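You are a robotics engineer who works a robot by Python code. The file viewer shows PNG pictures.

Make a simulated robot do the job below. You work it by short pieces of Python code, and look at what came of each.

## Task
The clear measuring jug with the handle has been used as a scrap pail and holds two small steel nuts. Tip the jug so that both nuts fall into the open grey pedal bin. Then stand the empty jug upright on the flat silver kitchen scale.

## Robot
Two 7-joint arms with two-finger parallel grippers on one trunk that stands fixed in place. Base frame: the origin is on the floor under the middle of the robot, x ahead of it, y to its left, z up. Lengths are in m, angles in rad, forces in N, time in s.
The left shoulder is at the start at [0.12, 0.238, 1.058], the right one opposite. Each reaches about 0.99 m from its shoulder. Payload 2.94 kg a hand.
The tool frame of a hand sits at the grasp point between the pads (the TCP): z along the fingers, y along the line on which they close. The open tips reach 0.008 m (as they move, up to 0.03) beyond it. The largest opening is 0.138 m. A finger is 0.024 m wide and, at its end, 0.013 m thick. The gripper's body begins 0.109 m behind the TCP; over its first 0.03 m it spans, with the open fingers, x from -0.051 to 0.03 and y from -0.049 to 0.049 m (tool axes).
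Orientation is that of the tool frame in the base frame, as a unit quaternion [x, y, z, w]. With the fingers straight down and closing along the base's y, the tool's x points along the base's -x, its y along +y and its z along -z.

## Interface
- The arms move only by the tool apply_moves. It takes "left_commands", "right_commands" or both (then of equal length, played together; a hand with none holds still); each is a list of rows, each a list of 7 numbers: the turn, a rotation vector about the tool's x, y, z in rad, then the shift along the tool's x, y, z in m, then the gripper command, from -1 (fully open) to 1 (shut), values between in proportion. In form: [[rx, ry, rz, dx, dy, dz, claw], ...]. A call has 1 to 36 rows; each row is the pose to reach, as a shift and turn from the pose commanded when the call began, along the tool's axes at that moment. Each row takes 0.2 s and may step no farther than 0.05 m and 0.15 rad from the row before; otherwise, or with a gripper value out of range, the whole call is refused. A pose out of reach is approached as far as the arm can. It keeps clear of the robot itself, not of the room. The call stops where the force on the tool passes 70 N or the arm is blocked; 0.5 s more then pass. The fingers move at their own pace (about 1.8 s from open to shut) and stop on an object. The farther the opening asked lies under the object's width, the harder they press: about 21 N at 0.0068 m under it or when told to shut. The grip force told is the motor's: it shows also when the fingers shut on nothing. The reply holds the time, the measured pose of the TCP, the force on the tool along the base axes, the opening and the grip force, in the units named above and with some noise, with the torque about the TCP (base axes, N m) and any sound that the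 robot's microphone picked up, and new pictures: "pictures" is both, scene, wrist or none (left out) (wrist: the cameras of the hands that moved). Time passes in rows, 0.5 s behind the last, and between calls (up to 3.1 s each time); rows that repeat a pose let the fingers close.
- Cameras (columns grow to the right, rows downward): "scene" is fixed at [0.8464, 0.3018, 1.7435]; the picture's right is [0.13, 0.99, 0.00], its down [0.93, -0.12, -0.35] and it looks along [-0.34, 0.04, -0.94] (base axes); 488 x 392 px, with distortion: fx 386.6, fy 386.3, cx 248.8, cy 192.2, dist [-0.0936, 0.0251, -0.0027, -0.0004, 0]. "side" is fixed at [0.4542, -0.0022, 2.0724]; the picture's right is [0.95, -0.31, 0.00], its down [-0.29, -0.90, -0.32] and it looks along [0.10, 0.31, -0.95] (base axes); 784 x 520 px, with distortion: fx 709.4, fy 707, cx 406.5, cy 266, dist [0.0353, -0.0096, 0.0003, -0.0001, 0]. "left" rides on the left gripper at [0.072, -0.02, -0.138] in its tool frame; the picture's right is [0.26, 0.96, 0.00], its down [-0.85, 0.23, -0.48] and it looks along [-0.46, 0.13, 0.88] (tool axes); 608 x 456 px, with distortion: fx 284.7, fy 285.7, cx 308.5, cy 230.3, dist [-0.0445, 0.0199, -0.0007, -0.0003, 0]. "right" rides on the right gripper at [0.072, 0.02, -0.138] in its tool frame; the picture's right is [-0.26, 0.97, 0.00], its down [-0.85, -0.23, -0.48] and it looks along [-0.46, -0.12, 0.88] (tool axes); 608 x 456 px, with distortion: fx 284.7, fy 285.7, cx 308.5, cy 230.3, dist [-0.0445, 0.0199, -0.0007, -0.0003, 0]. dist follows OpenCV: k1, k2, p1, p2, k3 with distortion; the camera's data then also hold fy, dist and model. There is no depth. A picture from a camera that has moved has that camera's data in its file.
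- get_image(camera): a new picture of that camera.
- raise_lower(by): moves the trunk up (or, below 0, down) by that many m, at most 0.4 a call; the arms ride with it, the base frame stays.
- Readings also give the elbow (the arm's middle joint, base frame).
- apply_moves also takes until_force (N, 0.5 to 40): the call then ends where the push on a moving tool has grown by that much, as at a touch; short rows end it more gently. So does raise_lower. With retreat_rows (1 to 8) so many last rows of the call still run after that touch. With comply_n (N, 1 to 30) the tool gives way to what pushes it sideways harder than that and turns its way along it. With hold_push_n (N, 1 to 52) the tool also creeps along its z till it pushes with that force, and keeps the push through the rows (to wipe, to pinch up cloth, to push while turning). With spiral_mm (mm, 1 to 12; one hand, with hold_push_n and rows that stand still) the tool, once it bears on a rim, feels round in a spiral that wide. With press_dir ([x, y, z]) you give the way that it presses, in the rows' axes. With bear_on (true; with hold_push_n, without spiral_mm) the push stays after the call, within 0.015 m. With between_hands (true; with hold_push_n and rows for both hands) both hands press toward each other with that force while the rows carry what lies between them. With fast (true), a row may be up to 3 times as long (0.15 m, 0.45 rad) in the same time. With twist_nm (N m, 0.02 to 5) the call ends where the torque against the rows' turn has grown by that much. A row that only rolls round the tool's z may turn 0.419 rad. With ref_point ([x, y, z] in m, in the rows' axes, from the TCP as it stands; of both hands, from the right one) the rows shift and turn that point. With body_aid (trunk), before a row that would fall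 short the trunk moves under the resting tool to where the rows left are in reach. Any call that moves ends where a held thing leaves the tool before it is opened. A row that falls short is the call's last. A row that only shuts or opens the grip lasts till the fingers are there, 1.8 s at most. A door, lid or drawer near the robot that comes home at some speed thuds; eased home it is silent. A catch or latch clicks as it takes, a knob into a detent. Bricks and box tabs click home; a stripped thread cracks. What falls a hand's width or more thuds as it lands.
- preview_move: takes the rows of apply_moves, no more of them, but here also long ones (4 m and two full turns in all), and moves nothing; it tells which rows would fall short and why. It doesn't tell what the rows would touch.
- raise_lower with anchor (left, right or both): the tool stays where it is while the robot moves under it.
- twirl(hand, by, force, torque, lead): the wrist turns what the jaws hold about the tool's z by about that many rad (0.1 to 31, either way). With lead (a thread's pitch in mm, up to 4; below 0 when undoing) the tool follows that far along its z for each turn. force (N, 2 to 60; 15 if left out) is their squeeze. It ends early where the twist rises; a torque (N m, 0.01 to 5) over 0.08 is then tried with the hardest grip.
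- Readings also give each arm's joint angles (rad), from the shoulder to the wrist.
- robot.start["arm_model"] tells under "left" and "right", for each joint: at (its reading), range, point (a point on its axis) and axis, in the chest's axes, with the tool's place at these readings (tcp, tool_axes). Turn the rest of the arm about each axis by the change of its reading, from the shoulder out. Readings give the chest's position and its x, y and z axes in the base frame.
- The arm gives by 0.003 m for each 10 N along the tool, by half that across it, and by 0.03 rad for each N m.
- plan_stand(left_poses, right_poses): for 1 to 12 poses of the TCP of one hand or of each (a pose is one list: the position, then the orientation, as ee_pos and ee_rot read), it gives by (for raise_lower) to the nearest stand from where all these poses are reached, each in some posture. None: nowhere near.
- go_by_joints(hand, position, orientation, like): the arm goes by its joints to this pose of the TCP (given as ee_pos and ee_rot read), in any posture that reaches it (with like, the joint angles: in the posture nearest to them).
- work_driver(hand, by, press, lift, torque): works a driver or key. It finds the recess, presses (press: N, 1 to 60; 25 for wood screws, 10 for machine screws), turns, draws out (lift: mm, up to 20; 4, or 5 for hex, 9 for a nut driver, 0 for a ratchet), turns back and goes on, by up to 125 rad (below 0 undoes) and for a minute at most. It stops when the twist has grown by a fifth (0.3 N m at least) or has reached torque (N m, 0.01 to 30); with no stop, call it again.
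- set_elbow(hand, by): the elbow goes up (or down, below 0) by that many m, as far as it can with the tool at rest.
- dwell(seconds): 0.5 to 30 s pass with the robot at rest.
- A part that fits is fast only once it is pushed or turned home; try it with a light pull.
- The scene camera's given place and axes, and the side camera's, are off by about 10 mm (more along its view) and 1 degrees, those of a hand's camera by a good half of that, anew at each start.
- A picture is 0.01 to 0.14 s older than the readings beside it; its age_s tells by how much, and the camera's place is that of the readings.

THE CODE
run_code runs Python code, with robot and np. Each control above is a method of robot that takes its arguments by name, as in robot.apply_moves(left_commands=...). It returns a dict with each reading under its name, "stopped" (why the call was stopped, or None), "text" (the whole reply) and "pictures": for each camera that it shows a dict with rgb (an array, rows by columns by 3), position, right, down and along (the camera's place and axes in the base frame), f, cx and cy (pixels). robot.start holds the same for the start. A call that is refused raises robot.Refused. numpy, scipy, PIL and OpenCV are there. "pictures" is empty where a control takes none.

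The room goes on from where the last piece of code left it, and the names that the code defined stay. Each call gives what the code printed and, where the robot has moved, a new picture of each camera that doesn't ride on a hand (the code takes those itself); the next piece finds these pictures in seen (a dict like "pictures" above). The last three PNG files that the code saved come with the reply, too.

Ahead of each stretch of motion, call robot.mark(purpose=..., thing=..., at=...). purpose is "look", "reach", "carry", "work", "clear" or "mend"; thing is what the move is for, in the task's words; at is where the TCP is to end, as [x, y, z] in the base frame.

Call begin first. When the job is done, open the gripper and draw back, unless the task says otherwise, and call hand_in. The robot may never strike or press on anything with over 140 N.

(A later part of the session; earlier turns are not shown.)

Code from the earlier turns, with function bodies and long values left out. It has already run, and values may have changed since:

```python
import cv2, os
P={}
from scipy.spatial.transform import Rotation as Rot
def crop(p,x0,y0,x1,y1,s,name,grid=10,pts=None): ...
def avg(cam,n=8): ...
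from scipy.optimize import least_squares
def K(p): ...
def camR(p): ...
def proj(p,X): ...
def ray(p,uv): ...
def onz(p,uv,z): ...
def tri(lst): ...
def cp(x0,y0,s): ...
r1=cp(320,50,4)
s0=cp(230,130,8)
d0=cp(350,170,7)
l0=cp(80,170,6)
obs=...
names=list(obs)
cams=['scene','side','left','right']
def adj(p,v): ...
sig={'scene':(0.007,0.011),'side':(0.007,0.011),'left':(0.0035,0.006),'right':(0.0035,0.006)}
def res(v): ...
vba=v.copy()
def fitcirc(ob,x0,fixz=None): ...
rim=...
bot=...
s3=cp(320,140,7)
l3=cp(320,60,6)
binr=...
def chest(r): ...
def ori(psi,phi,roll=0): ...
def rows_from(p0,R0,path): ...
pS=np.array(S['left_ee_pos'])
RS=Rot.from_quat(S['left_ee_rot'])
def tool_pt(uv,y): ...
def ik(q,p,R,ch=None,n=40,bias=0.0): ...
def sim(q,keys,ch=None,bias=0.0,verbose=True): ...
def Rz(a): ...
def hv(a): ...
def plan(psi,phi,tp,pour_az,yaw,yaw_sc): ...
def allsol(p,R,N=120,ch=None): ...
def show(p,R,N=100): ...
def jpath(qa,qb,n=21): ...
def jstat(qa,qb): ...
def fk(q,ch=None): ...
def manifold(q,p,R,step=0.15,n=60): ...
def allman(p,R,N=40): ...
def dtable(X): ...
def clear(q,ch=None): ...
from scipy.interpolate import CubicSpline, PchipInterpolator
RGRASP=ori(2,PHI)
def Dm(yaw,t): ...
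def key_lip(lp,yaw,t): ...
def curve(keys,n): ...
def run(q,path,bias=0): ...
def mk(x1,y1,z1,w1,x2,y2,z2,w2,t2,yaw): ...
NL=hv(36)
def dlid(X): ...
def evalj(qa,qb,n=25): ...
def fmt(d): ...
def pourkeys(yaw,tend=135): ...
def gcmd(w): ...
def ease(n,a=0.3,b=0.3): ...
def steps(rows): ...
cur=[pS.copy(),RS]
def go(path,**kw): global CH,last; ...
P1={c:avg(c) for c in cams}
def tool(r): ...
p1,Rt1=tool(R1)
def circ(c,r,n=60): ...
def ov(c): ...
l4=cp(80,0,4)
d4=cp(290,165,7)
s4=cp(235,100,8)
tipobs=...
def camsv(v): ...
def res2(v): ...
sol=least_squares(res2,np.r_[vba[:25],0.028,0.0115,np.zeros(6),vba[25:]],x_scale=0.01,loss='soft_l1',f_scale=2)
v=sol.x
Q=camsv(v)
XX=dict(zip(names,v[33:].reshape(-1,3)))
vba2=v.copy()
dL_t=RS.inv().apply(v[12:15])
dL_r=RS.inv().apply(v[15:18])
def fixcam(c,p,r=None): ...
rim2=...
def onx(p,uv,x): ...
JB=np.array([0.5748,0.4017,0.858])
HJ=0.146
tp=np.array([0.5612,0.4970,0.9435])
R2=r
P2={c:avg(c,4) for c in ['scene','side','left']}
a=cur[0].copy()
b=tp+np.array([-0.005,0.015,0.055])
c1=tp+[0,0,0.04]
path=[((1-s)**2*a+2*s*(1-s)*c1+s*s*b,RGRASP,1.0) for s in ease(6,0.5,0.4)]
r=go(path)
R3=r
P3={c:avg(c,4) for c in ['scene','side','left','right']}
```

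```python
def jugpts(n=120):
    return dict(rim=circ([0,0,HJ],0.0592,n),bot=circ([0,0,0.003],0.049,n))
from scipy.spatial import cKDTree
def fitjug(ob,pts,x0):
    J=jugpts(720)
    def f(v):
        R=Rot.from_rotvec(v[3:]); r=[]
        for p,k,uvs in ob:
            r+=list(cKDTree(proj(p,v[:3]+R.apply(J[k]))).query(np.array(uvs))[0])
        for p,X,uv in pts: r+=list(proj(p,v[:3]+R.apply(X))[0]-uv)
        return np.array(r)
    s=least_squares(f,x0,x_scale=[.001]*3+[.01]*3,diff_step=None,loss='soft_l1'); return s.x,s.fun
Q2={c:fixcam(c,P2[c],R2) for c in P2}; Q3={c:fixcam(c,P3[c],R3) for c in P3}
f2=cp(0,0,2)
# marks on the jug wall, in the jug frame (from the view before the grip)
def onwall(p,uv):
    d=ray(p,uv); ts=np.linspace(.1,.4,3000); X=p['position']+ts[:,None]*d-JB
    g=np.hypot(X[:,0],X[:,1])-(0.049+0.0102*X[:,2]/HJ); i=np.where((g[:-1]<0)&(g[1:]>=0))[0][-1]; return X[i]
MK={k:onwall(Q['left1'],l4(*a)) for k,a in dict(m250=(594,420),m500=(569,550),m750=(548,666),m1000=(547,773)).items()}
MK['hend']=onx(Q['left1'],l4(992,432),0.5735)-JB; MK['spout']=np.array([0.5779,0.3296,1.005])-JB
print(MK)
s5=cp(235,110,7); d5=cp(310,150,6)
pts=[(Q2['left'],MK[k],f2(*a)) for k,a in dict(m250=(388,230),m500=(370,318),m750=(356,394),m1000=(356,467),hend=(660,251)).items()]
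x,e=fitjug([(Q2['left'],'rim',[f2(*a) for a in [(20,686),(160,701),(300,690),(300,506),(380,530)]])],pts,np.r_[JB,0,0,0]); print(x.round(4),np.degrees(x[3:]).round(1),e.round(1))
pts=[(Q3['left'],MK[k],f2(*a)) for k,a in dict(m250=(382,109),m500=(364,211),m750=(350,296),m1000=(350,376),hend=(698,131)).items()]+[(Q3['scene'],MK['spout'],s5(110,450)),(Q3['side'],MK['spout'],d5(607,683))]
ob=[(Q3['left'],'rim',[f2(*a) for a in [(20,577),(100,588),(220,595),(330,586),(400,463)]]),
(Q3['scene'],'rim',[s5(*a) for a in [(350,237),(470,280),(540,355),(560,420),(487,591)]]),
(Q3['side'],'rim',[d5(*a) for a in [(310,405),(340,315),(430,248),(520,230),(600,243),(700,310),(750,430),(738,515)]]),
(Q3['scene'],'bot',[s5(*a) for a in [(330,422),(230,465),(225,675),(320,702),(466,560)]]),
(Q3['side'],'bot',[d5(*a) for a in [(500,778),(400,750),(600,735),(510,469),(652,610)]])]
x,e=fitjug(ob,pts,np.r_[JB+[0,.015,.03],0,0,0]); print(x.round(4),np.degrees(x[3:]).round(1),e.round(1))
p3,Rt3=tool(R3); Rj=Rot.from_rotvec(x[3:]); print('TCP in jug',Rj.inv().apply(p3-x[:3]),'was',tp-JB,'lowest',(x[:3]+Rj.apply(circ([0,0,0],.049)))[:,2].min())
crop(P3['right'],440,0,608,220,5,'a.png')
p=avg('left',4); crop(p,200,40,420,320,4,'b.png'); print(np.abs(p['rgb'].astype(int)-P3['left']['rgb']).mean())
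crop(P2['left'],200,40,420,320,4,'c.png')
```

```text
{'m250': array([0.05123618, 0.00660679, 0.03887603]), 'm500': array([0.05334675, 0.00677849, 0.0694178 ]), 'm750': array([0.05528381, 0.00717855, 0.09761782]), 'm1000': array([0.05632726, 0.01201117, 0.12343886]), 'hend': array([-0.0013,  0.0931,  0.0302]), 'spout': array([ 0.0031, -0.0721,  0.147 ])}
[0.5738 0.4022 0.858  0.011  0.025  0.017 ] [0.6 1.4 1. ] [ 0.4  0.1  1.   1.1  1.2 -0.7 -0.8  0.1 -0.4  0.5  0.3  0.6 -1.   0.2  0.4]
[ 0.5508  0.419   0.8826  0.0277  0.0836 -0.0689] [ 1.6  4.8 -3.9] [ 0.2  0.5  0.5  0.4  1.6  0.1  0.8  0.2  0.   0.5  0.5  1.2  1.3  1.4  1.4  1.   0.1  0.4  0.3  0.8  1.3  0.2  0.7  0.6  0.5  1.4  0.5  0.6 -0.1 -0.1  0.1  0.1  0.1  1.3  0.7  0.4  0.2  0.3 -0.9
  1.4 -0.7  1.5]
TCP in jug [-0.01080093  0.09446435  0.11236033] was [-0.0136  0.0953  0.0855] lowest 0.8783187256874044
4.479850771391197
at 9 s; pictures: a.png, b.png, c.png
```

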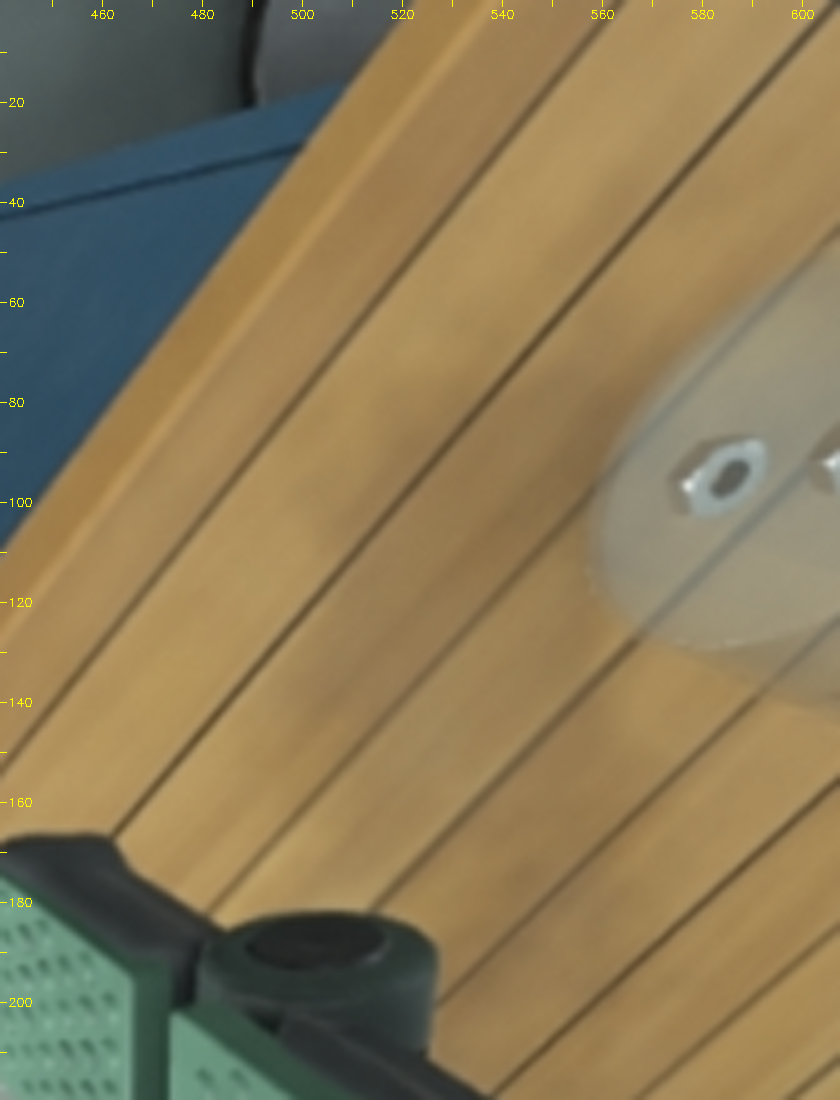

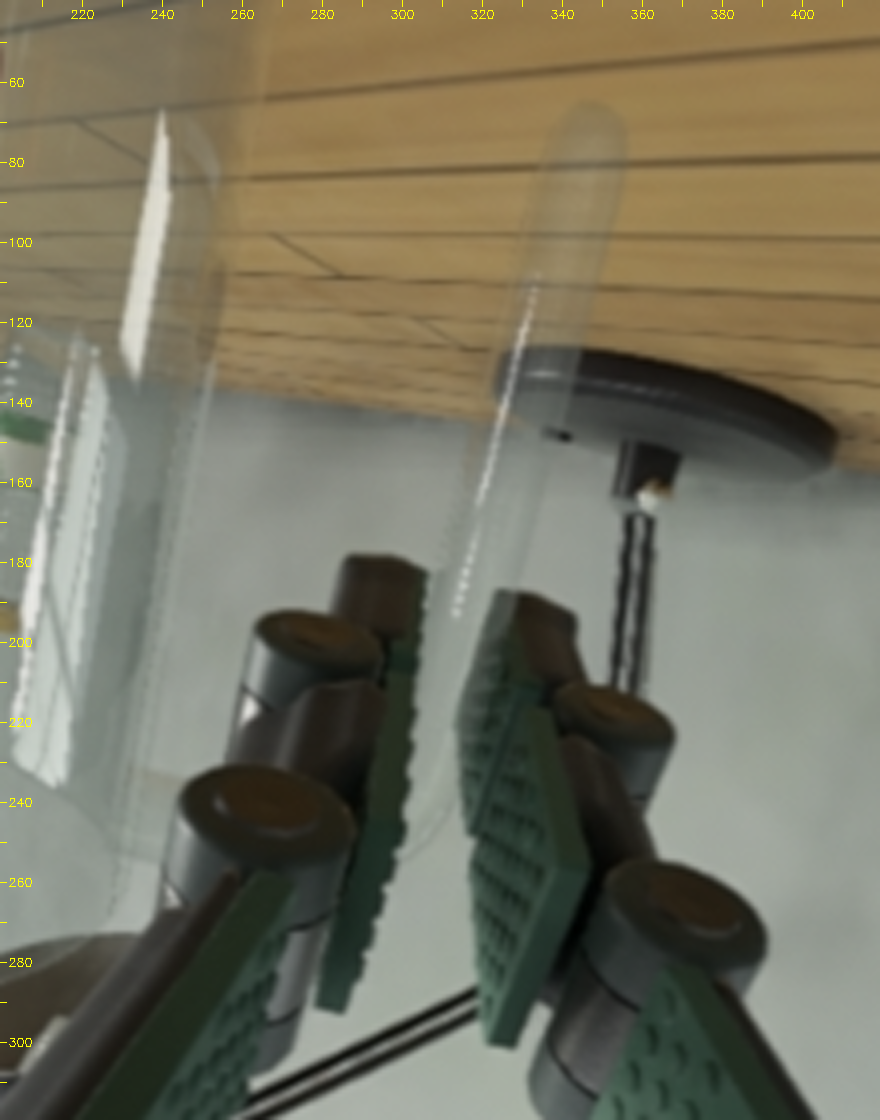

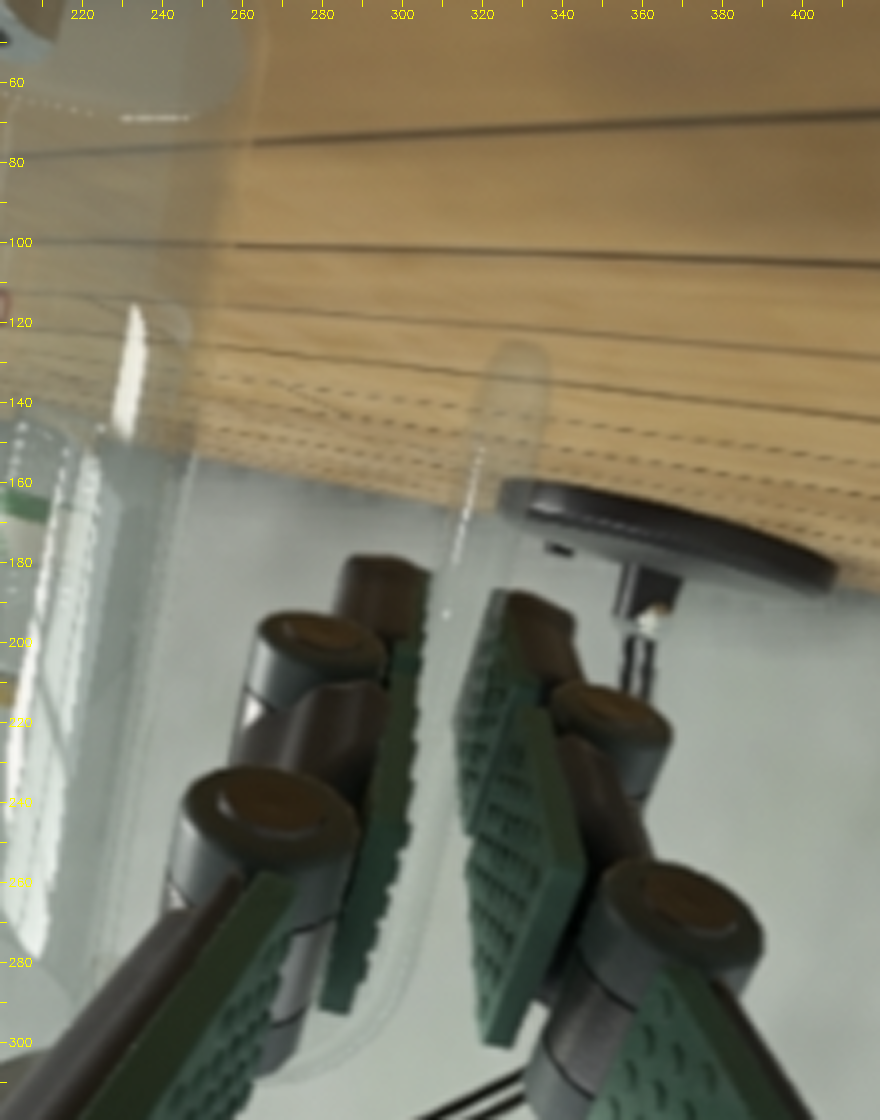

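```python
g=robot.get_image(camera='left'); print(g['text'],g['taken'])
pa={c:avg(c,6) for c in ['left','side']}
r=robot.dwell(seconds=1.0); print(r['text'][:520]); last=r
pb={c:avg(c,6) for c in ['left','side']}
def shift(a,b,x0,y0,x1,y1,m=8):
    A=cv2.cvtColor(a['rgb'],cv2.COLOR_RGB2LAB).astype(np.float32); B=cv2.cvtColor(b['rgb'],cv2.COLOR_RGB2LAB).astype(np.float32)
    T=cv2.resize(A[y0:y1,x0:x1],None,fx=4,fy=4,interpolation=cv2.INTER_CUBIC); I=cv2.resize(B[y0-m:y1+m,x0-m:x1+m],None,fx=4,fy=4,interpolation=cv2.INTER_CUBIC)
    c=cv2.matchTemplate(I,T,cv2.TM_CCOEFF_NORMED); j,i=np.unravel_index(c.argmax(),c.shape); return i/4-m,j/4-m,round(float(c.max()),2)
print('750',shift(pa['left'],pb['left'],163,140,188,156),'1000',shift(pa['left'],pb['left'],157,180,192,196))
crop(np.hstack([pa['left']['rgb'][30:310,120:380],pb['left']['rgb'][30:310,120:380]]),0,0,520,280,3,'a.png')
crop(np.hstack([pa['side']['rgb'][160:290,350:440],pb['side']['rgb'][160:290,350:440]]),0,0,180,130,7,'b.png')
```

```text
taken 
time_s: 9.7
left_ee_pos: [0.5563, 0.5109, 0.998]
left_ee_rot: [-0.014, 0.82, 0.01, 0.572]
left_force: [-0.1, 0.5, -2.4]
left_mean force: [-0.07, -0.29, -1.88]
left_moment: [0.14, -0.02, 0.0]
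left_finger_gap: 0.0103
left_grasp_force: 21.0
left_joint angles: [2.555, 0.522, 2.051, 2.204, -1.014, -1.557, -2.232]
left_elbow: [0.3875, 0.2553, 1.3221]
right_ee_pos: [0.5085, 0.0399, 1.1632]
right_ee_rot: [0.0, 1.0, 0.0, -0.001]
right_force: [0.6, 0.6, 0.1]
right_mean force: [0.3, -0.02, -0.28]
right_moment: [0.01, 0.0, 0.0
750 (np.float64(0.0), np.float64(0.0), 1.0) 1000 (np.float64(0.0), np.float64(0.0), 0.99)
at 10 s; pictures: scene, side, a.png, b.png
```

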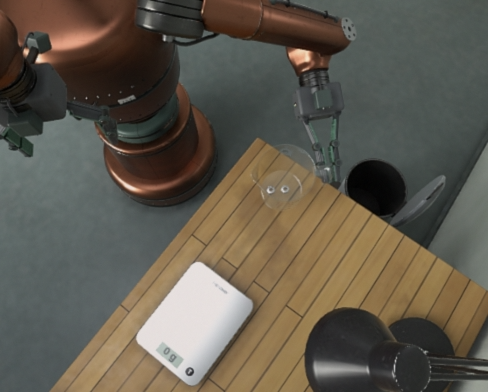

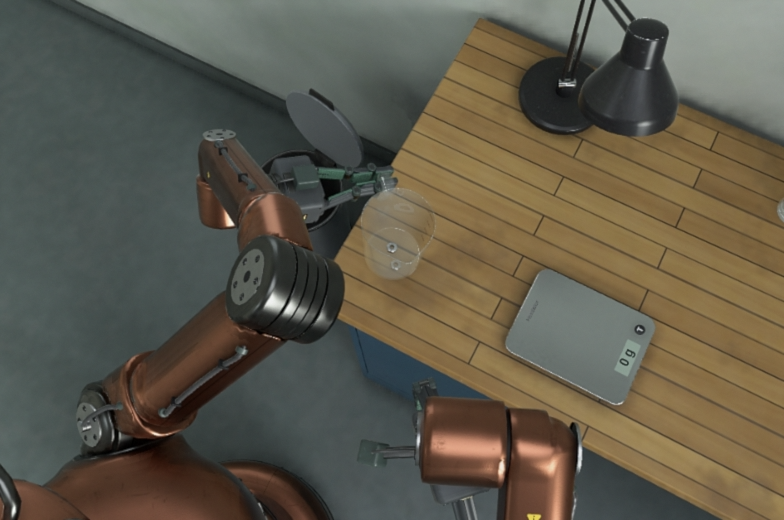

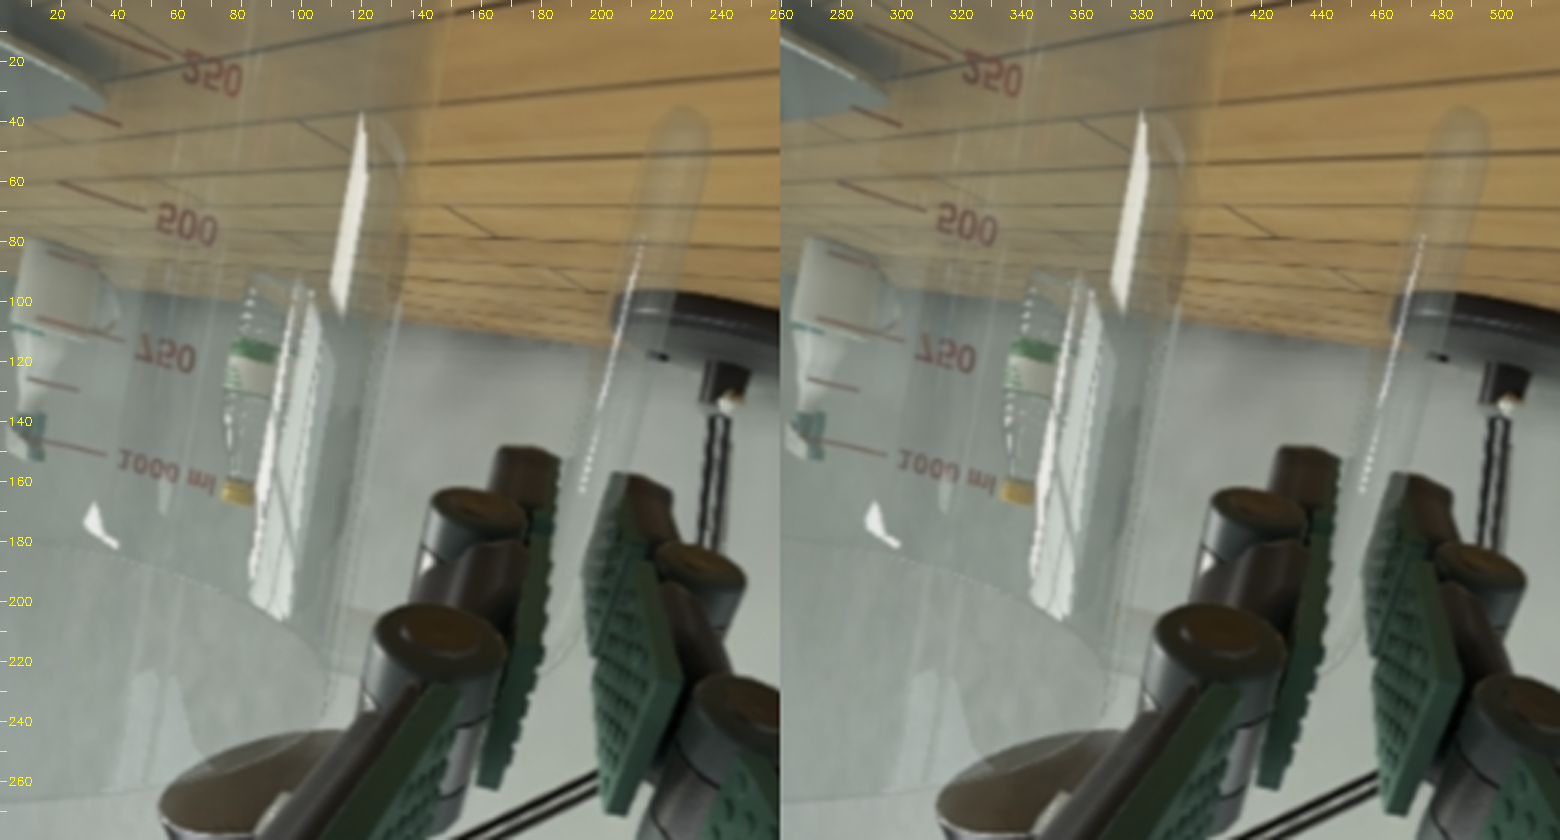

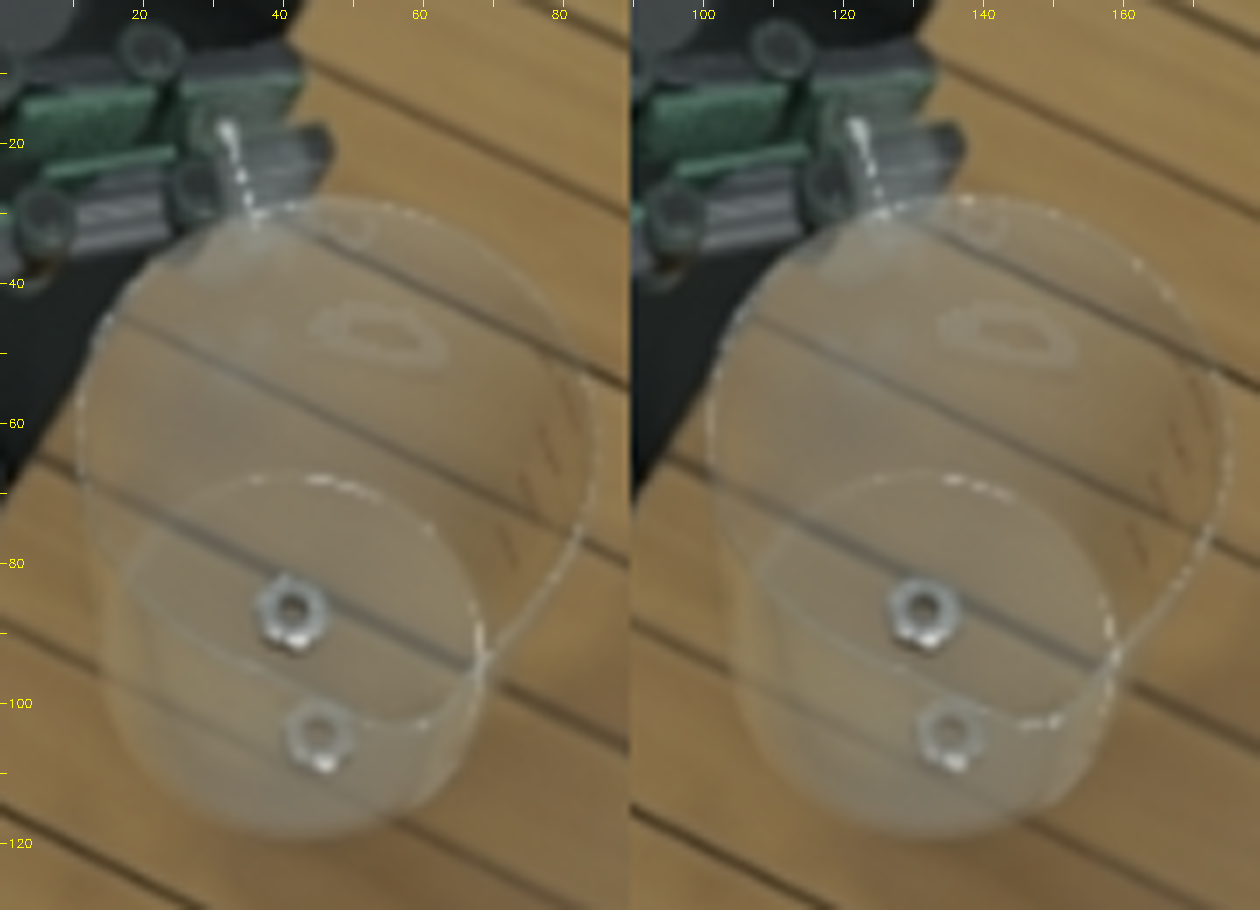

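```python
xj=x.copy(); Rj=Rot.from_rotvec(xj[3:]); pj=xj[:3]
print('nuts in jug',[Rj.inv().apply(tri([(Q3['scene'],s5(*a)),(Q3['side'],d5(*b))])-pj).round(4) for a,b in [((252,556),(514,688)),((352,551),(491,582))]],[(XX[n]-JB).round(4) for n in('nA','nB')])
up=Rj.apply([0,0,1]); ax=np.cross(up,[0,0,1]); Dfix=Rot.from_rotvec(ax/np.linalg.norm(ax)*np.arcsin(np.linalg.norm(ax)))
a=cur[0].copy(); Ra=cur[1]; hb=(a+Dfix.apply(pj-p3))[2]-0.858; print('gap under jug',hb)
dz=list((hb-0.004)*ease(5,0.4,0.4))+[hb-0.004+0.001*i for i in range(1,11)]
fr=list(ease(5,0.4,0.4))+[1]*10
path=[(a-[0,0,d],Rot.from_rotvec(Dfix.as_rotvec()*s)*Ra,1.0) for d,s in zip(dz,fr)]
robot.mark(purpose="mend",thing="the measuring jug, which slid in the grip: press it lightly on the table to test the hold",at=[float(v) for v in a-[0,0,hb]])
r=go(path,until_force=4.5,pictures='wrist'); R4=r
P4={c:avg(c,4) for c in ['scene','side','left']}
print('750',shift(pb['left'],P4['left'],163,140,188,156,16),'1000',shift(pb['left'],P4['left'],157,180,192,196,16))
crop(np.hstack([pb['left']['rgb'][30:310,120:380],P4['left']['rgb'][30:310,120:380]]),0,0,520,280,3,'a.png')
```

```text
nuts in jug [array([-0.0002, -0.0254,  0.0176]), array([0.0007, 0.008 , 0.0172])] [array([ 0.0002, -0.0149,  0.0139]), array([-0.0006,  0.015 ,  0.0141])]
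gap under jug 0.028139669505778064
time_s: 13.5
left_ee_pos: [0.5565, 0.5118, 0.9689]
left_ee_rot: [-0.023, 0.795, -0.003, 0.606]
left_force: [0.8, 0.0, -1.8]
left_moment: [0.18, 0.01, 0.01]
left_finger_gap: 0.0103
left_grasp_force: 20.9
left_joint angles: [2.489, 0.632, 2.142, 2.225, -0.918, -1.656, -2.351]
left_elbow: [0.3957, 0.3005, 1.3023]
right_ee_pos: [0.5085, 0.0398, 1.163]
left joints allow a turn about the tool's z of: [1.047, -5.585]
trunk travel left (down, up): [-0.204, 0.53]
chest position: [0.0766, 0.0002, 1.0333]
chest axes: [[0.9771, -0.0001, -0.2127], [0.0, 1.0, -0.0003], [0.2127, 0.0003, 0.9771]]
stopped in row 15 (left hand): the force on the tool changed by as much as was asked; the commanded pose now lies on the row's line, as far along as the tool got
pose err [ 0.0003 -0.0002  0.0045] [ 0.0007  0.0012 -0.0006]
750 (np.float64(-0.25), np.float64(0.75), 0.94) 1000 (np.float64(0.0), np.float64(1.0), 0.89)
at 13 s; pictures: scene, side, a.png
```

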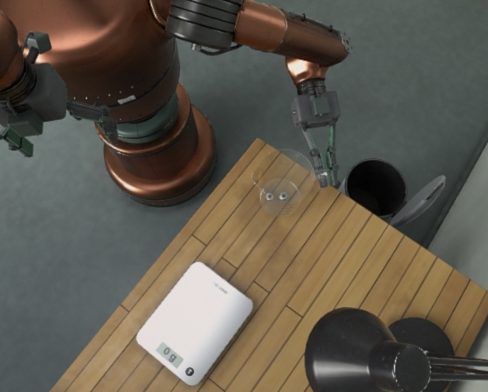

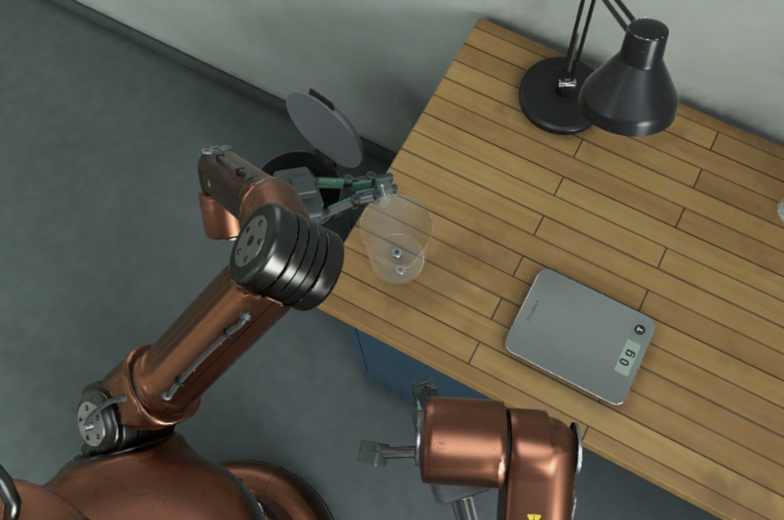

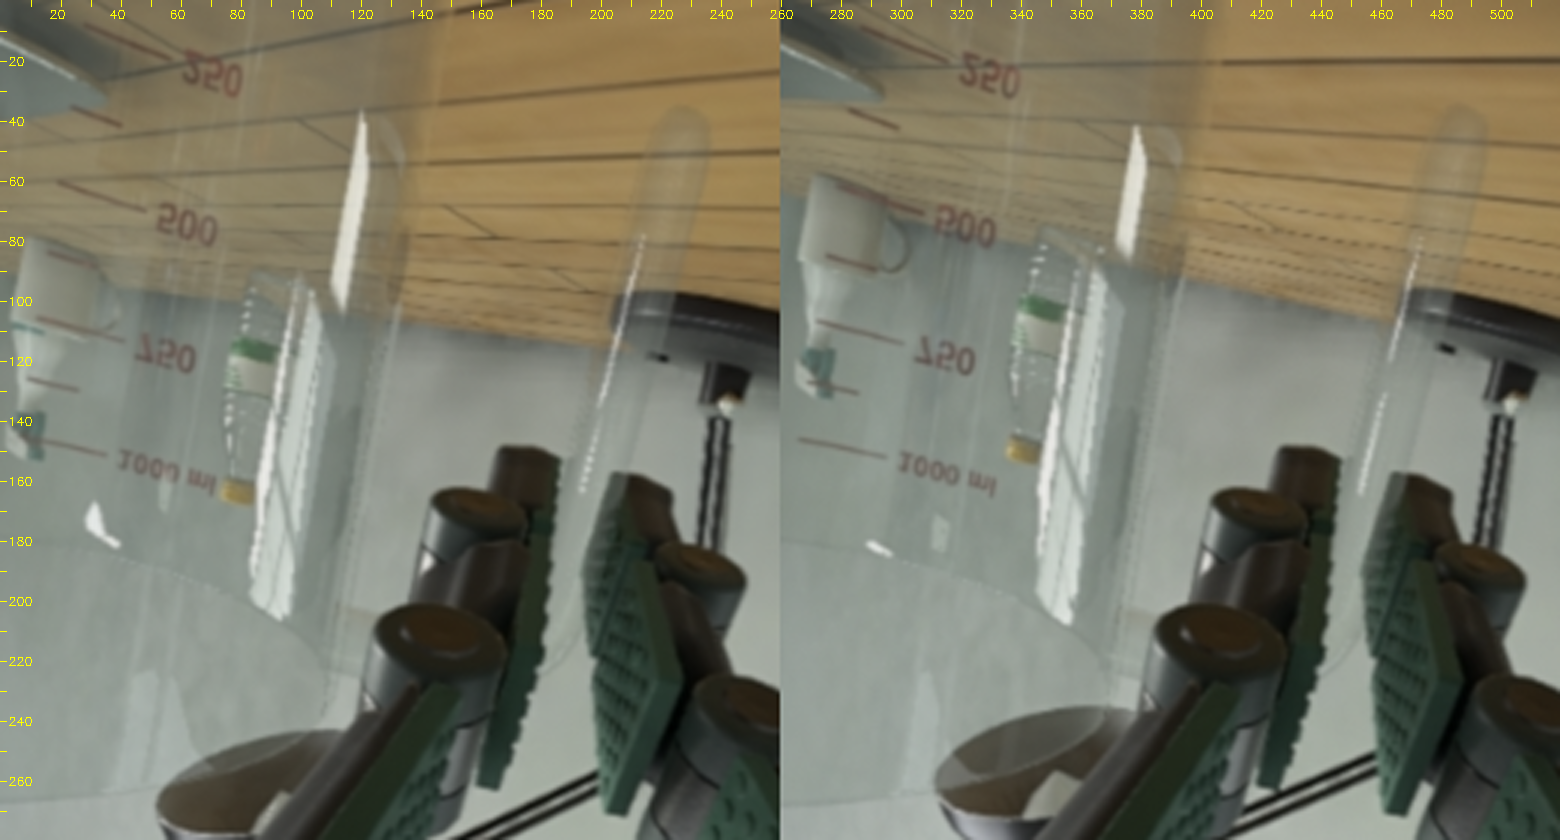

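```python
# jug pose in the tool
Rjt=Rt3.inv()*Rj; pjt=Rt3.inv().apply(pj-p3)
JB0=JB.copy(); tp=cur[0].copy(); Rw=cur[1]*Rjt
up=Rw.apply([0,0,1]); ax=np.cross(up,[0,0,1]); print('jug tilt now',np.degrees(ax).round(2))
RGRASP=Rot.from_rotvec(ax)*cur[1]; Rw=RGRASP*Rjt
JB=tp+RGRASP.apply(pjt); lip=JB+Rw.apply(MK['spout']); SAZ=np.degrees(np.arctan2(*(lip-JB)[[1,0]])); print(JB,lip,SAZ)
def Dm(yaw,t): return Rz(yaw)*Rot.from_rotvec(hv(SAZ+90)*np.radians(t))
jugJ=np.r_[circ([0,0,0],.05,16),circ([0,0,HJ],.06,16),circ([0,0,HJ/2],.055,16),[MK['spout'],MK['hend']+[0,.005,0],[0,.1,.135]]]
jugT=pjt+Rjt.apply(jugJ); upT=Rjt.apply([0,0,1])
C0=XX['JC0']; BIN=np.array([0.4068,0.8567,0.353]); LIDC=BIN+0.128*NL+[0,0,0.13]
print('lid tab', tri([(Q['scene'],s3(862,298)),(Q['left'],l3(706,862))]),tri([(Q['scene'],s3(745,415)),(Q['left'],l3(545,912))]))
def pourkeys(yaw,tend=135):
    L=BIN-0.035*hv(SAZ+yaw)-0.01*NL
    return [key_lip(L+[0,0,.11]-0.02*NL,yaw,70),key_lip(L+[0,0,.07],yaw,95),key_lip(L+[0,0,.05],yaw,tend)]
qn=np.array(last['left_joint angles'])
A=[.32,.91,.89,22,0]
ck=[np.r_[tp,0,0],np.r_[tp+[-0.003,0.008,0.04],0,0],[.51,.60,1.035,4,0],[.41,.77,1.0,13,0],A]
pa=curve(ck,24)
print('jug-table',[round(float(dtable(p+R.apply(jugT)).min()),3) for p,R in pa])
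for bias in (0,0.3):
    qs,es=run(qn,pa,bias); qa=qs[-1]; print('A',qa.round(2),fk(qa)[2][3].round(2),es.max())
    for B in ([.15,.97,.76,48,12],[.18,.98,.76,48,15],[.13,.97,.74,44,15]):
        p=np.array(B[:3]); R=Dm(B[3],B[4])*RGRASP
        for qb in manifold([0.2,0.55,1.6,1.5,0.7,-1.1,-0.9],p,R,step=0.25):
            if -0.15<qb[0]<0.25:
                qs2,es2=run(qb,curve([B]+pourkeys(43),24),bias)
                print(B,qb.round(2),fmt(evalj(qa,qb)),'| e %.3f cl %.2f'%(es2.max(),min(clear(q) for q in qs2)),qs2[-1].round(2))
```

```text
98, 0.215, 0.231, 0.246, 0.261, 0.274]
A [ 2.31  1.6   2.04  1.28 -1.07 -1.48 -2.15] [0.21 0.58 1.19] 1.092405261712956e-05
[0.15, 0.97, 0.76, 48, 12] [ 0.18  0.5   1.99  1.34 -2.15  1.11  1.8 ] dev 0.31 len 0.93 rot 4.10 tilt 47.55 cl 0.15 jt 0.27 jl 0.21 sink 0.00 | e 0.000 cl 0.09 [ 0.68  0.23  2.07  0.74 -1.31  1.07 -1.83]
[0.15, 0.97, 0.76, 48, 12] [ 0.06  0.47  1.85  1.33 -2.04  1.    1.87] dev 0.33 len 0.96 rot 4.13 tilt 48.50 cl 0.15 jt 0.27 jl 0.20 sink 0.00 | e 0.000 cl 0.10 [ 0.66  0.21  2.    0.75 -1.24  1.04 -1.84]
[0.15, 0.97, 0.76, 48, 12] [-0.05  0.45  1.71  1.32 -1.92  0.89  1.93] dev 0.34 len 0.99 rot 4.15 tilt 49.44 cl 0.16 jt 0.27 jl 0.20 sink 0.00 | e 0.000 cl 0.10 [ 0.65  0.2   1.95  0.75 -1.19  1.02 -1.84]
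[0.15, 0.97, 0.76, 48, 12] [-0.1   0.42  1.5   1.69  0.95 -0.86 -0.7 ] dev 0.19 len 0.50 rot 1.33 tilt 28.81 cl 0.16 jt 0.27 jl 0.18 sink 0.00 | e 0.000 cl 0.18 [ 0.18  0.22  0.75  1.03  0.36  0.66 -2.44]
[0.15, 0.97, 0.76, 48, 12] [ 0.03  0.44  1.63  1.68  0.9  -0.98 -0.8 ] dev 0.16 len 0.43 rot 1.10 tilt 24.52 cl 0.15 jt 0.27 jl 0.18 sink 0.00 | e 0.000 cl 0.18 [ 0.1   0.29  0.56  1.09  0.67  0.67 -2.62]
[0.15, 0.97, 0.76, 48, 12] [ 0.16  0.47  1.75  1.67  0.84 -1.1  -0.91] dev 0.13 len 0.38 rot 0.89 tilt 20.54 cl 0.14 jt 0.27 jl 0.17 sink 0.00 | e 0.023 cl 0.18 [ 0.03  0.37  0.4   1.13  0.95  0.73 -2.76]
[0.18, 0.98, 0.76, 48, 15] [ 0.14  0.49  1.86  1.33 -2.12  0.99  1.81] dev 0.33 len 0.96 rot 4.08 tilt 48.60 cl 0.15 jt 0.27 jl 0.18 sink 0.00 | e 0.000 cl 0.10 [ 0.67  0.22  2.02  0.75 -1.26  1.05 -1.83]
[0.18, 0.98, 0.76, 48, 15] [ 0.03  0.48  1.72  1.32 -2.01  0.88  1.89] dev 0.35 len 1.00 rot 4.12 tilt 49.71 cl 0.16 jt 0.27 jl 0.18 sink 0.00 | e 0.000 cl 0.10 [ 0.65  0.21  1.96  0.75 -1.2   1.03 -1.84]
[0.18, 0.98, 0.76, 48, 15] [-0.09  0.48  1.59  1.31 -1.9   0.76  1.95] dev 0.36 len 1.05 rot 4.15 tilt 50.80 cl 0.16 jt 0.27 jl 0.18 sink 0.00 | e 0.000 cl 0.10 [ 0.63  0.2   1.92  0.75 -1.15  1.01 -1.85]
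[0.18, 0.98, 0.76, 48, 15] [-0.06  0.45  1.45  1.66  0.87 -0.81 -0.69] dev 0.20 len 0.52 rot 1.38 tilt 31.01 cl 0.16 jt 0.27 jl 0.17 sink 0.00 | e 0.000 cl 0.17 [ 0.2   0.21  0.8   1.01  0.27  0.66 -2.4 ]
[0.18, 0.98, 0.76, 48, 15] [ 0.07  0.45  1.57  1.66  0.83 -0.93 -0.82] dev 0.17 len 0.44 rot 1.15 tilt 27.02 cl 0.15 jt 0.27 jl 0.16 sink 0.00 | e 0.000 cl 0.18 [ 0.12  0.26  0.62  1.07  0.57  0.66 -2.56]
[0.18, 0.98, 0.76, 48, 15] [ 0.19  0.48  1.69  1.65  0.78 -1.05 -0.94] dev 0.14 len 0.38 rot 0.94 tilt 23.29 cl 0.14 jt 0.27 jl 0.16 sink 0.00 | e 0.017 cl 0.18 [ 0.03  0.37  0.4   1.13  0.94  0.73 -2.76]
[0.13, 0.97, 0.74, 44, 15] [ 0.23  0.56  2.16  1.24 -2.19  1.25  1.56] dev 0.29 len 0.87 rot 3.99 tilt 48.45 cl 0.15 jt 0.27 jl 0.21 sink 0.00 | e 0.000 cl 0.09 [ 0.71  0.25  2.17  0.74 -1.41  1.11 -1.82]
[0.13, 0.97, 0.74, 44, 15] [ 0.13  0.52  2.02  1.23 -2.06  1.15  1.63] dev 0.30 len 0.89 rot 3.99 tilt 49.03 cl 0.15 jt 0.27 jl 0.21 sink 0.00 | e 0.000 cl 0.09 [ 0.69  0.23  2.1   0.74 -1.33  1.08 -1.83]
[0.13, 0.97, 0.74, 44, 15] [ 0.03  0.48  1.88  1.22 -1.93  1.04  1.68] dev 0.31 len 0.91 rot 3.99 tilt 49.64 cl 0.16 jt 0.27 jl 0.21 sink 0.00 | e 0.000 cl 0.10 [ 0.67  0.22  2.03  0.75 -1.26  1.05 -1.83]
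[0.13, 0.97, 0.74, 44, 15] [-0.07  0.46  1.74  1.22 -1.79  0.93  1.72] dev 0.32 len 0.94 rot 3.99 tilt 50.23 cl 0.16 jt 0.27 jl 0.21 sink 0.00 | e 0.000 cl 0.10 [ 0.65  0.21  1.97  0.75 -1.21  1.03 -1.84]
[0.13, 0.97, 0.74, 44, 15] [-0.04  0.44  1.65  1.6   1.07 -0.97 -0.98] dev 0.16 len 0.48 rot 1.12 tilt 28.92 cl 0.15 jt 0.27 jl 0.17 sink 0.00 | e 0.000 cl 0.18 [ 0.05  0.34  0.46  1.12  0.84  0.7  -2.71]
[0.13, 0.97, 0.74, 44, 15] [ 0.08  0.47  1.77  1.59  0.99 -1.1  -1.06] dev 0.14 len 0.43 rot 0.91 tilt 24.62 cl 0.15 jt 0.27 jl 0.16 sink 0.00 | e 0.030 cl 0.18 [ 0.03  0.38  0.4   1.13  0.95  0.73 -2.76]
[0.13, 0.97, 0.74, 44, 15] [ 0.2   0.52  1.89  1.58  0.9  -1.22 -1.15] dev 0.12 len 0.40 rot 0.72 tilt 20.82 cl 0.15 jt 0.27 jl 0.15 sink 0.00 | e 0.027 cl 0.18 [ 0.03  0.38  0.39  1.13  0.96  0.73 -2.76]
A [ 2.07  1.54  2.13  1.3  -0.95 -1.58 -2.09] [0.24 0.58 1.17] 1.4794207236070409e-05
[0.15, 0.97, 0.76, 48, 12] [ 0.18  0.5   1.99  1.34 -2.15  1.11  1.8 ] dev 0.30 len 0.94 rot 4.17 tilt 46.98 cl 0.16 jt 0.27 jl 0.21 sink 0.00 | e 0.000 cl 0.13 [ 0.52  0.16  1.56  0.8  -0.78  0.87 -1.93]
[0.15, 0.97, 0.76, 48, 12] [ 0.06  0.47  1.85  1.33 -2.04  1.    1.87] dev 0.32 len 0.96 rot 4.18 tilt 47.84 cl 0.16 jt 0.27 jl 0.21 sink 0.00 | e 0.000 cl 0.13 [ 0.51  0.16  1.56  0.8  -0.77  0.87 -1.93]
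[0.15, 0.97, 0.76, 48, 12] [-0.05  0.45  1.71  1.32 -1.92  0.89  1.93] dev 0.33 len 0.99 rot 4.19 tilt 48.67 cl 0.17 jt 0.27 jl 0.21 sink 0.00 | e 0.000 cl 0.13 [ 0.51  0.15  1.56  0.8  -0.77  0.87 -1.93]
[0.15, 0.97, 0.76, 48, 12] [-0.1   0.42  1.5   1.69  0.95 -0.86 -0.7 ] dev 0.16 len 0.42 rot 1.25 tilt 28.00 cl 0.16 jt 0.27 jl 0.19 sink 0.00 | e 0.000 cl 0.16 [ 0.31  0.16  1.03  0.93 -0.1   0.7  -2.2 ]
[0.15, 0.97, 0.76, 48, 12] [ 0.03  0.44  1.63  1.68  0.9  -0.98 -0.8 ] dev 0.13 len 0.36 rot 1.03 tilt 23.91 cl 0.16 jt 0.27 jl 0.19 sink 0.00 | e 0.000 cl 0.16 [ 0.29  0.17  0.99  0.94 -0.04  0.69 -2.23]
[0.15, 0.97, 0.76, 48, 12] [ 0.16  0.47  1.75  1.67  0.84 -1.1  -0.91] dev 0.11 len 0.33 rot 0.85 tilt 20.10 cl 0.15 jt 0.27 jl 0.18 sink 0.00 | e 0.000 cl 0.16 [ 0.27  0.17  0.94  0.96  0.03  0.68 -2.27]
[0.18, 0.98, 0.76, 48, 15] [ 0.14  0.49  1.86  1.33 -2.12  0.99  1.81] dev 0.33 len 0.97 rot 4.14 tilt 47.94 cl 0.16 jt 0.27 jl 0.19 sink 0.00 | e 0.000 cl 0.13 [ 0.51  0.15  1.56  0.8  -0.77  0.87 -1.93]
[0.18, 0.98, 0.76, 48, 15] [ 0.03  0.48  1.72  1.32 -2.01  0.88  1.89] dev 0.34 len 1.00 rot 4.17 tilt 48.95 cl 0.16 jt 0.27 jl 0.19 sink 0.00 | e 0.000 cl 0.13 [ 0.51  0.15  1.55  0.8  -0.76  0.87 -1.93]
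[0.18, 0.98, 0.76, 48, 15] [-0.09  0.48  1.59  1.31 -1.9   0.76  1.95] dev 0.35 len 1.03 rot 4.19 tilt 49.94 cl 0.17 jt 0.27 jl 0.18 sink 0.00 | e 0.000 cl 0.13 [ 0.51  0.15  1.55  0.8  -0.76  0.87 -1.93]
[0.18, 0.98, 0.76, 48, 15] [-0.06  0.45  1.45  1.66  0.87 -0.81 -0.69] dev 0.17 len 0.45 rot 1.29 tilt 30.19 cl 0.16 jt 0.27 jl 0.17 sink 0.00 | e 0.000 cl 0.16 [ 0.32  0.16  1.06  0.92 -0.14  0.71 -2.18]
[0.18, 0.98, 0.76, 48, 15] [ 0.07  0.45  1.57  1.66  0.83 -0.93 -0.82] dev 0.14 len 0.37 rot 1.08 tilt 26.39 cl 0.16 jt 0.27 jl 0.17 sink 0.00 | e 0.000 cl 0.16 [ 0.3   0.16  1.01  0.93 -0.07  0.7  -2.22]
[0.18, 0.98, 0.76, 48, 15] [ 0.19  0.48  1.69  1.65  0.78 -1.05 -0.94] dev 0.12 len 0.32 rot 0.89 tilt 22.81 cl 0.15 jt 0.27 jl 0.17 sink 0.00 | e 0.000 cl 0.16 [ 0.27  0.17  0.96  0.95  0.    0.68 -2.25]
[0.13, 0.97, 0.74, 44, 15] [ 0.23  0.56  2.16  1.24 -2.19  1.25  1.56] dev 0.28 len 0.89 rot 4.06 tilt 47.88 cl 0.16 jt 0.27 jl 0.21 sink 0.00 | e 0.000 cl 0.13 [ 0.52  0.16  1.57  0.8  -0.78  0.87 -1.93]
[0.13, 0.97, 0.74, 44, 15] [ 0.13  0.52  2.02  1.23 -2.06  1.15  1.63] dev 0.29 len 0.90 rot 4.06 tilt 48.36 cl 0.16 jt 0.27 jl 0.21 sink 0.00 | e 0.000 cl 0.13 [ 0.52  0.16  1.56  0.8  -0.78  0.87 -1.93]
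[0.13, 0.97, 0.74, 44, 15] [ 0.03  0.48  1.88  1.22 -1.93  1.04  1.68] dev 0.30 len 0.91 rot 4.05 tilt 48.86 cl 0.16 jt 0.27 jl 0.21 sink 0.00 | e 0.000 cl 0.13 [ 0.51  0.15  1.56  0.8  -0.77  0.87 -1.93]
[0.13, 0.97, 0.74, 44, 15] [-0.07  0.46  1.74  1.22 -1.79  0.93  1.72] dev 0.31 len 0.93 rot 4.03 tilt 49.34 cl 0.17 jt 0.27 jl 0.21 sink 0.00 | e 0.000 cl 0.13 [ 0.51  0.15  1.55  0.8  -0.77  0.87 -1.93]
[0.13, 0.97, 0.74, 44, 15] [-0.04  0.44  1.65  1.6   1.07 -0.97 -0.98] dev 0.14 len 0.41 rot 1.04 tilt 28.14 cl 0.16 jt 0.27 jl 0.18 sink 0.00 | e 0.000 cl 0.16 [ 0.27  0.17  0.96  0.95  0.01  0.68 -2.26]
[0.13, 0.97, 0.74, 44, 15] [ 0.08  0.47  1.77  1.59  0.99 -1.1  -1.06] dev 0.12 len 0.37 rot 0.85 tilt 23.99 cl 0.16 jt 0.27 jl 0.17 sink 0.00 | e 0.000 cl 0.17 [ 0.25  0.18  0.92  0.97  0.07  0.68 -2.29]
[0.13, 0.97, 0.74, 44, 15] [ 0.2   0.52  1.89  1.58  0.9  -1.22 -1.15] dev 0.10 len 0.35 rot 0.68 tilt 20.36 cl 0.15 jt 0.27 jl 0.16 sink 0.00 | e 0.000 cl 0.17 [ 0.24  0.19  0.88  0.98  0.14  0.67 -2.32]
at 13 s; pictures: none, as the robot has not moved
```

```python
def curve_e(keys,ss,w=0.2):
    keys=np.array(keys,float); d=np.diff(keys,axis=0)
    s=np.r_[0,np.cumsum(np.sqrt((d[:,:3]**2).sum(1)+(np.radians(d[:,3:])**2).sum(1)*w**2))]
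    f=PchipInterpolator(s/s[-1],keys); return [(k[:3],Dm(k[3],k[4])*RGRASP,1.0) for k in f(ss)]
print(JB,lip,SAZ,(RGRASP*cur[1].inv()).as_rotvec())
A=[.30,.905,.87,26,0]
ck=[np.r_[tp,0,0],np.r_[tp+[-0.003,0.008,0.04],0,0],[.51,.60,1.035,4,0],[.405,.77,1.0,14,0],A]
path=curve_e(ck,ease(21,0.35,0.25))
print('jug-table',[round(float(dtable(p+R.apply(jugT)).min()),3) for p,R,g in path])
print('jug-lid',min(dlid(p+R.apply(jugT)).min() for p,R,g in path))
for bias in (0,.3):
    qs,es=run(qn,[(p,R) for p,R,g in path],bias); print(qs[-1].round(2),min(clear(q) for q in qs))
rows=rows_from(*cur,path); print(steps(rows),robot.preview_move(left_commands=rows)['text'])
```

```text
[0.56054876 0.41680642 0.85653967] [0.55850822 0.34466866 1.00353968] -91.62028321634762 [ 0.00552865  0.00251971 -0.        ]
jug-table [0.002, 0.014, 0.032, 0.044, 0.054, 0.062, 0.063, 0.061, 0.059, 0.069, 0.089, 0.113, 0.139, 0.164, 0.191, 0.216, 0.237, 0.256, 0.267, 0.273, 0.276]
jug-lid 0.21169871266971851
[ 2.32  1.62  2.04  1.35 -1.04 -1.47 -2.21] 0.1980288672589122
[ 2.08  1.56  2.15  1.37 -0.93 -1.56 -2.16] 0.19802257583948008
(0.0367, 0.032) every row is in reach
at 13 s; pictures: scene, side
```

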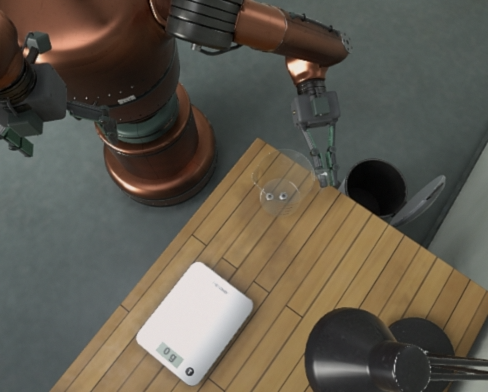

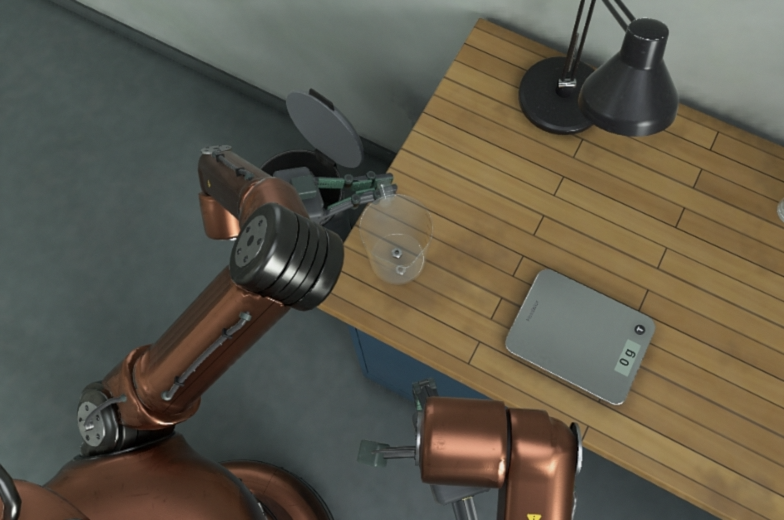

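```python
robot.mark(purpose="carry",thing="the measuring jug with the two nuts, to the pedal bin",at=[0.15,0.97,0.75])
r=go(path); R5=r
P5={c:avg(c,4) for c in ['scene','side','left']}
print('750',shift(P4['left'],P5['left'],163,140,188,156,16),'1000',shift(P4['left'],P5['left'],157,180,192,196,16))
crop(P5['left'],0,0,608,456,2,'a.png',grid=20)
```

```text
time_s: 18.1
left_ee_pos: [0.3002, 0.9022, 0.8687]
left_ee_rot: [-0.2, 0.772, 0.136, 0.588]
left_force: [-0.4, -0.3, -1.6]
left_moment: [0.17, 0.1, -0.05]
left_finger_gap: 0.0103
left_grasp_force: 21.0
left_joint angles: [2.316, 1.611, 2.039, 1.37, -1.031, -1.475, -2.22]
left_elbow: [0.209, 0.5789, 1.1858]
right_ee_pos: [0.5088, 0.0405, 1.1626]
left joints allow a turn about the tool's z of: [2.443, -5.236]
trunk travel left (down, up): [-0.204, 0.53]
chest position: [0.0764, 0.0007, 1.0336]
chest axes: [[0.9772, -0.0002, -0.2123], [0.0, 1.0, -0.0007], [0.2123, 0.0007, 0.9772]]
pose err [ 0.0002 -0.0028 -0.0013] [-0.0003  0.0045  0.001 ]
750 (np.float64(0.25), np.float64(0.25), 0.93) 1000 (np.float64(-0.5), np.float64(0.0), 0.69)
at 18 s; pictures: scene, side, a.png
```

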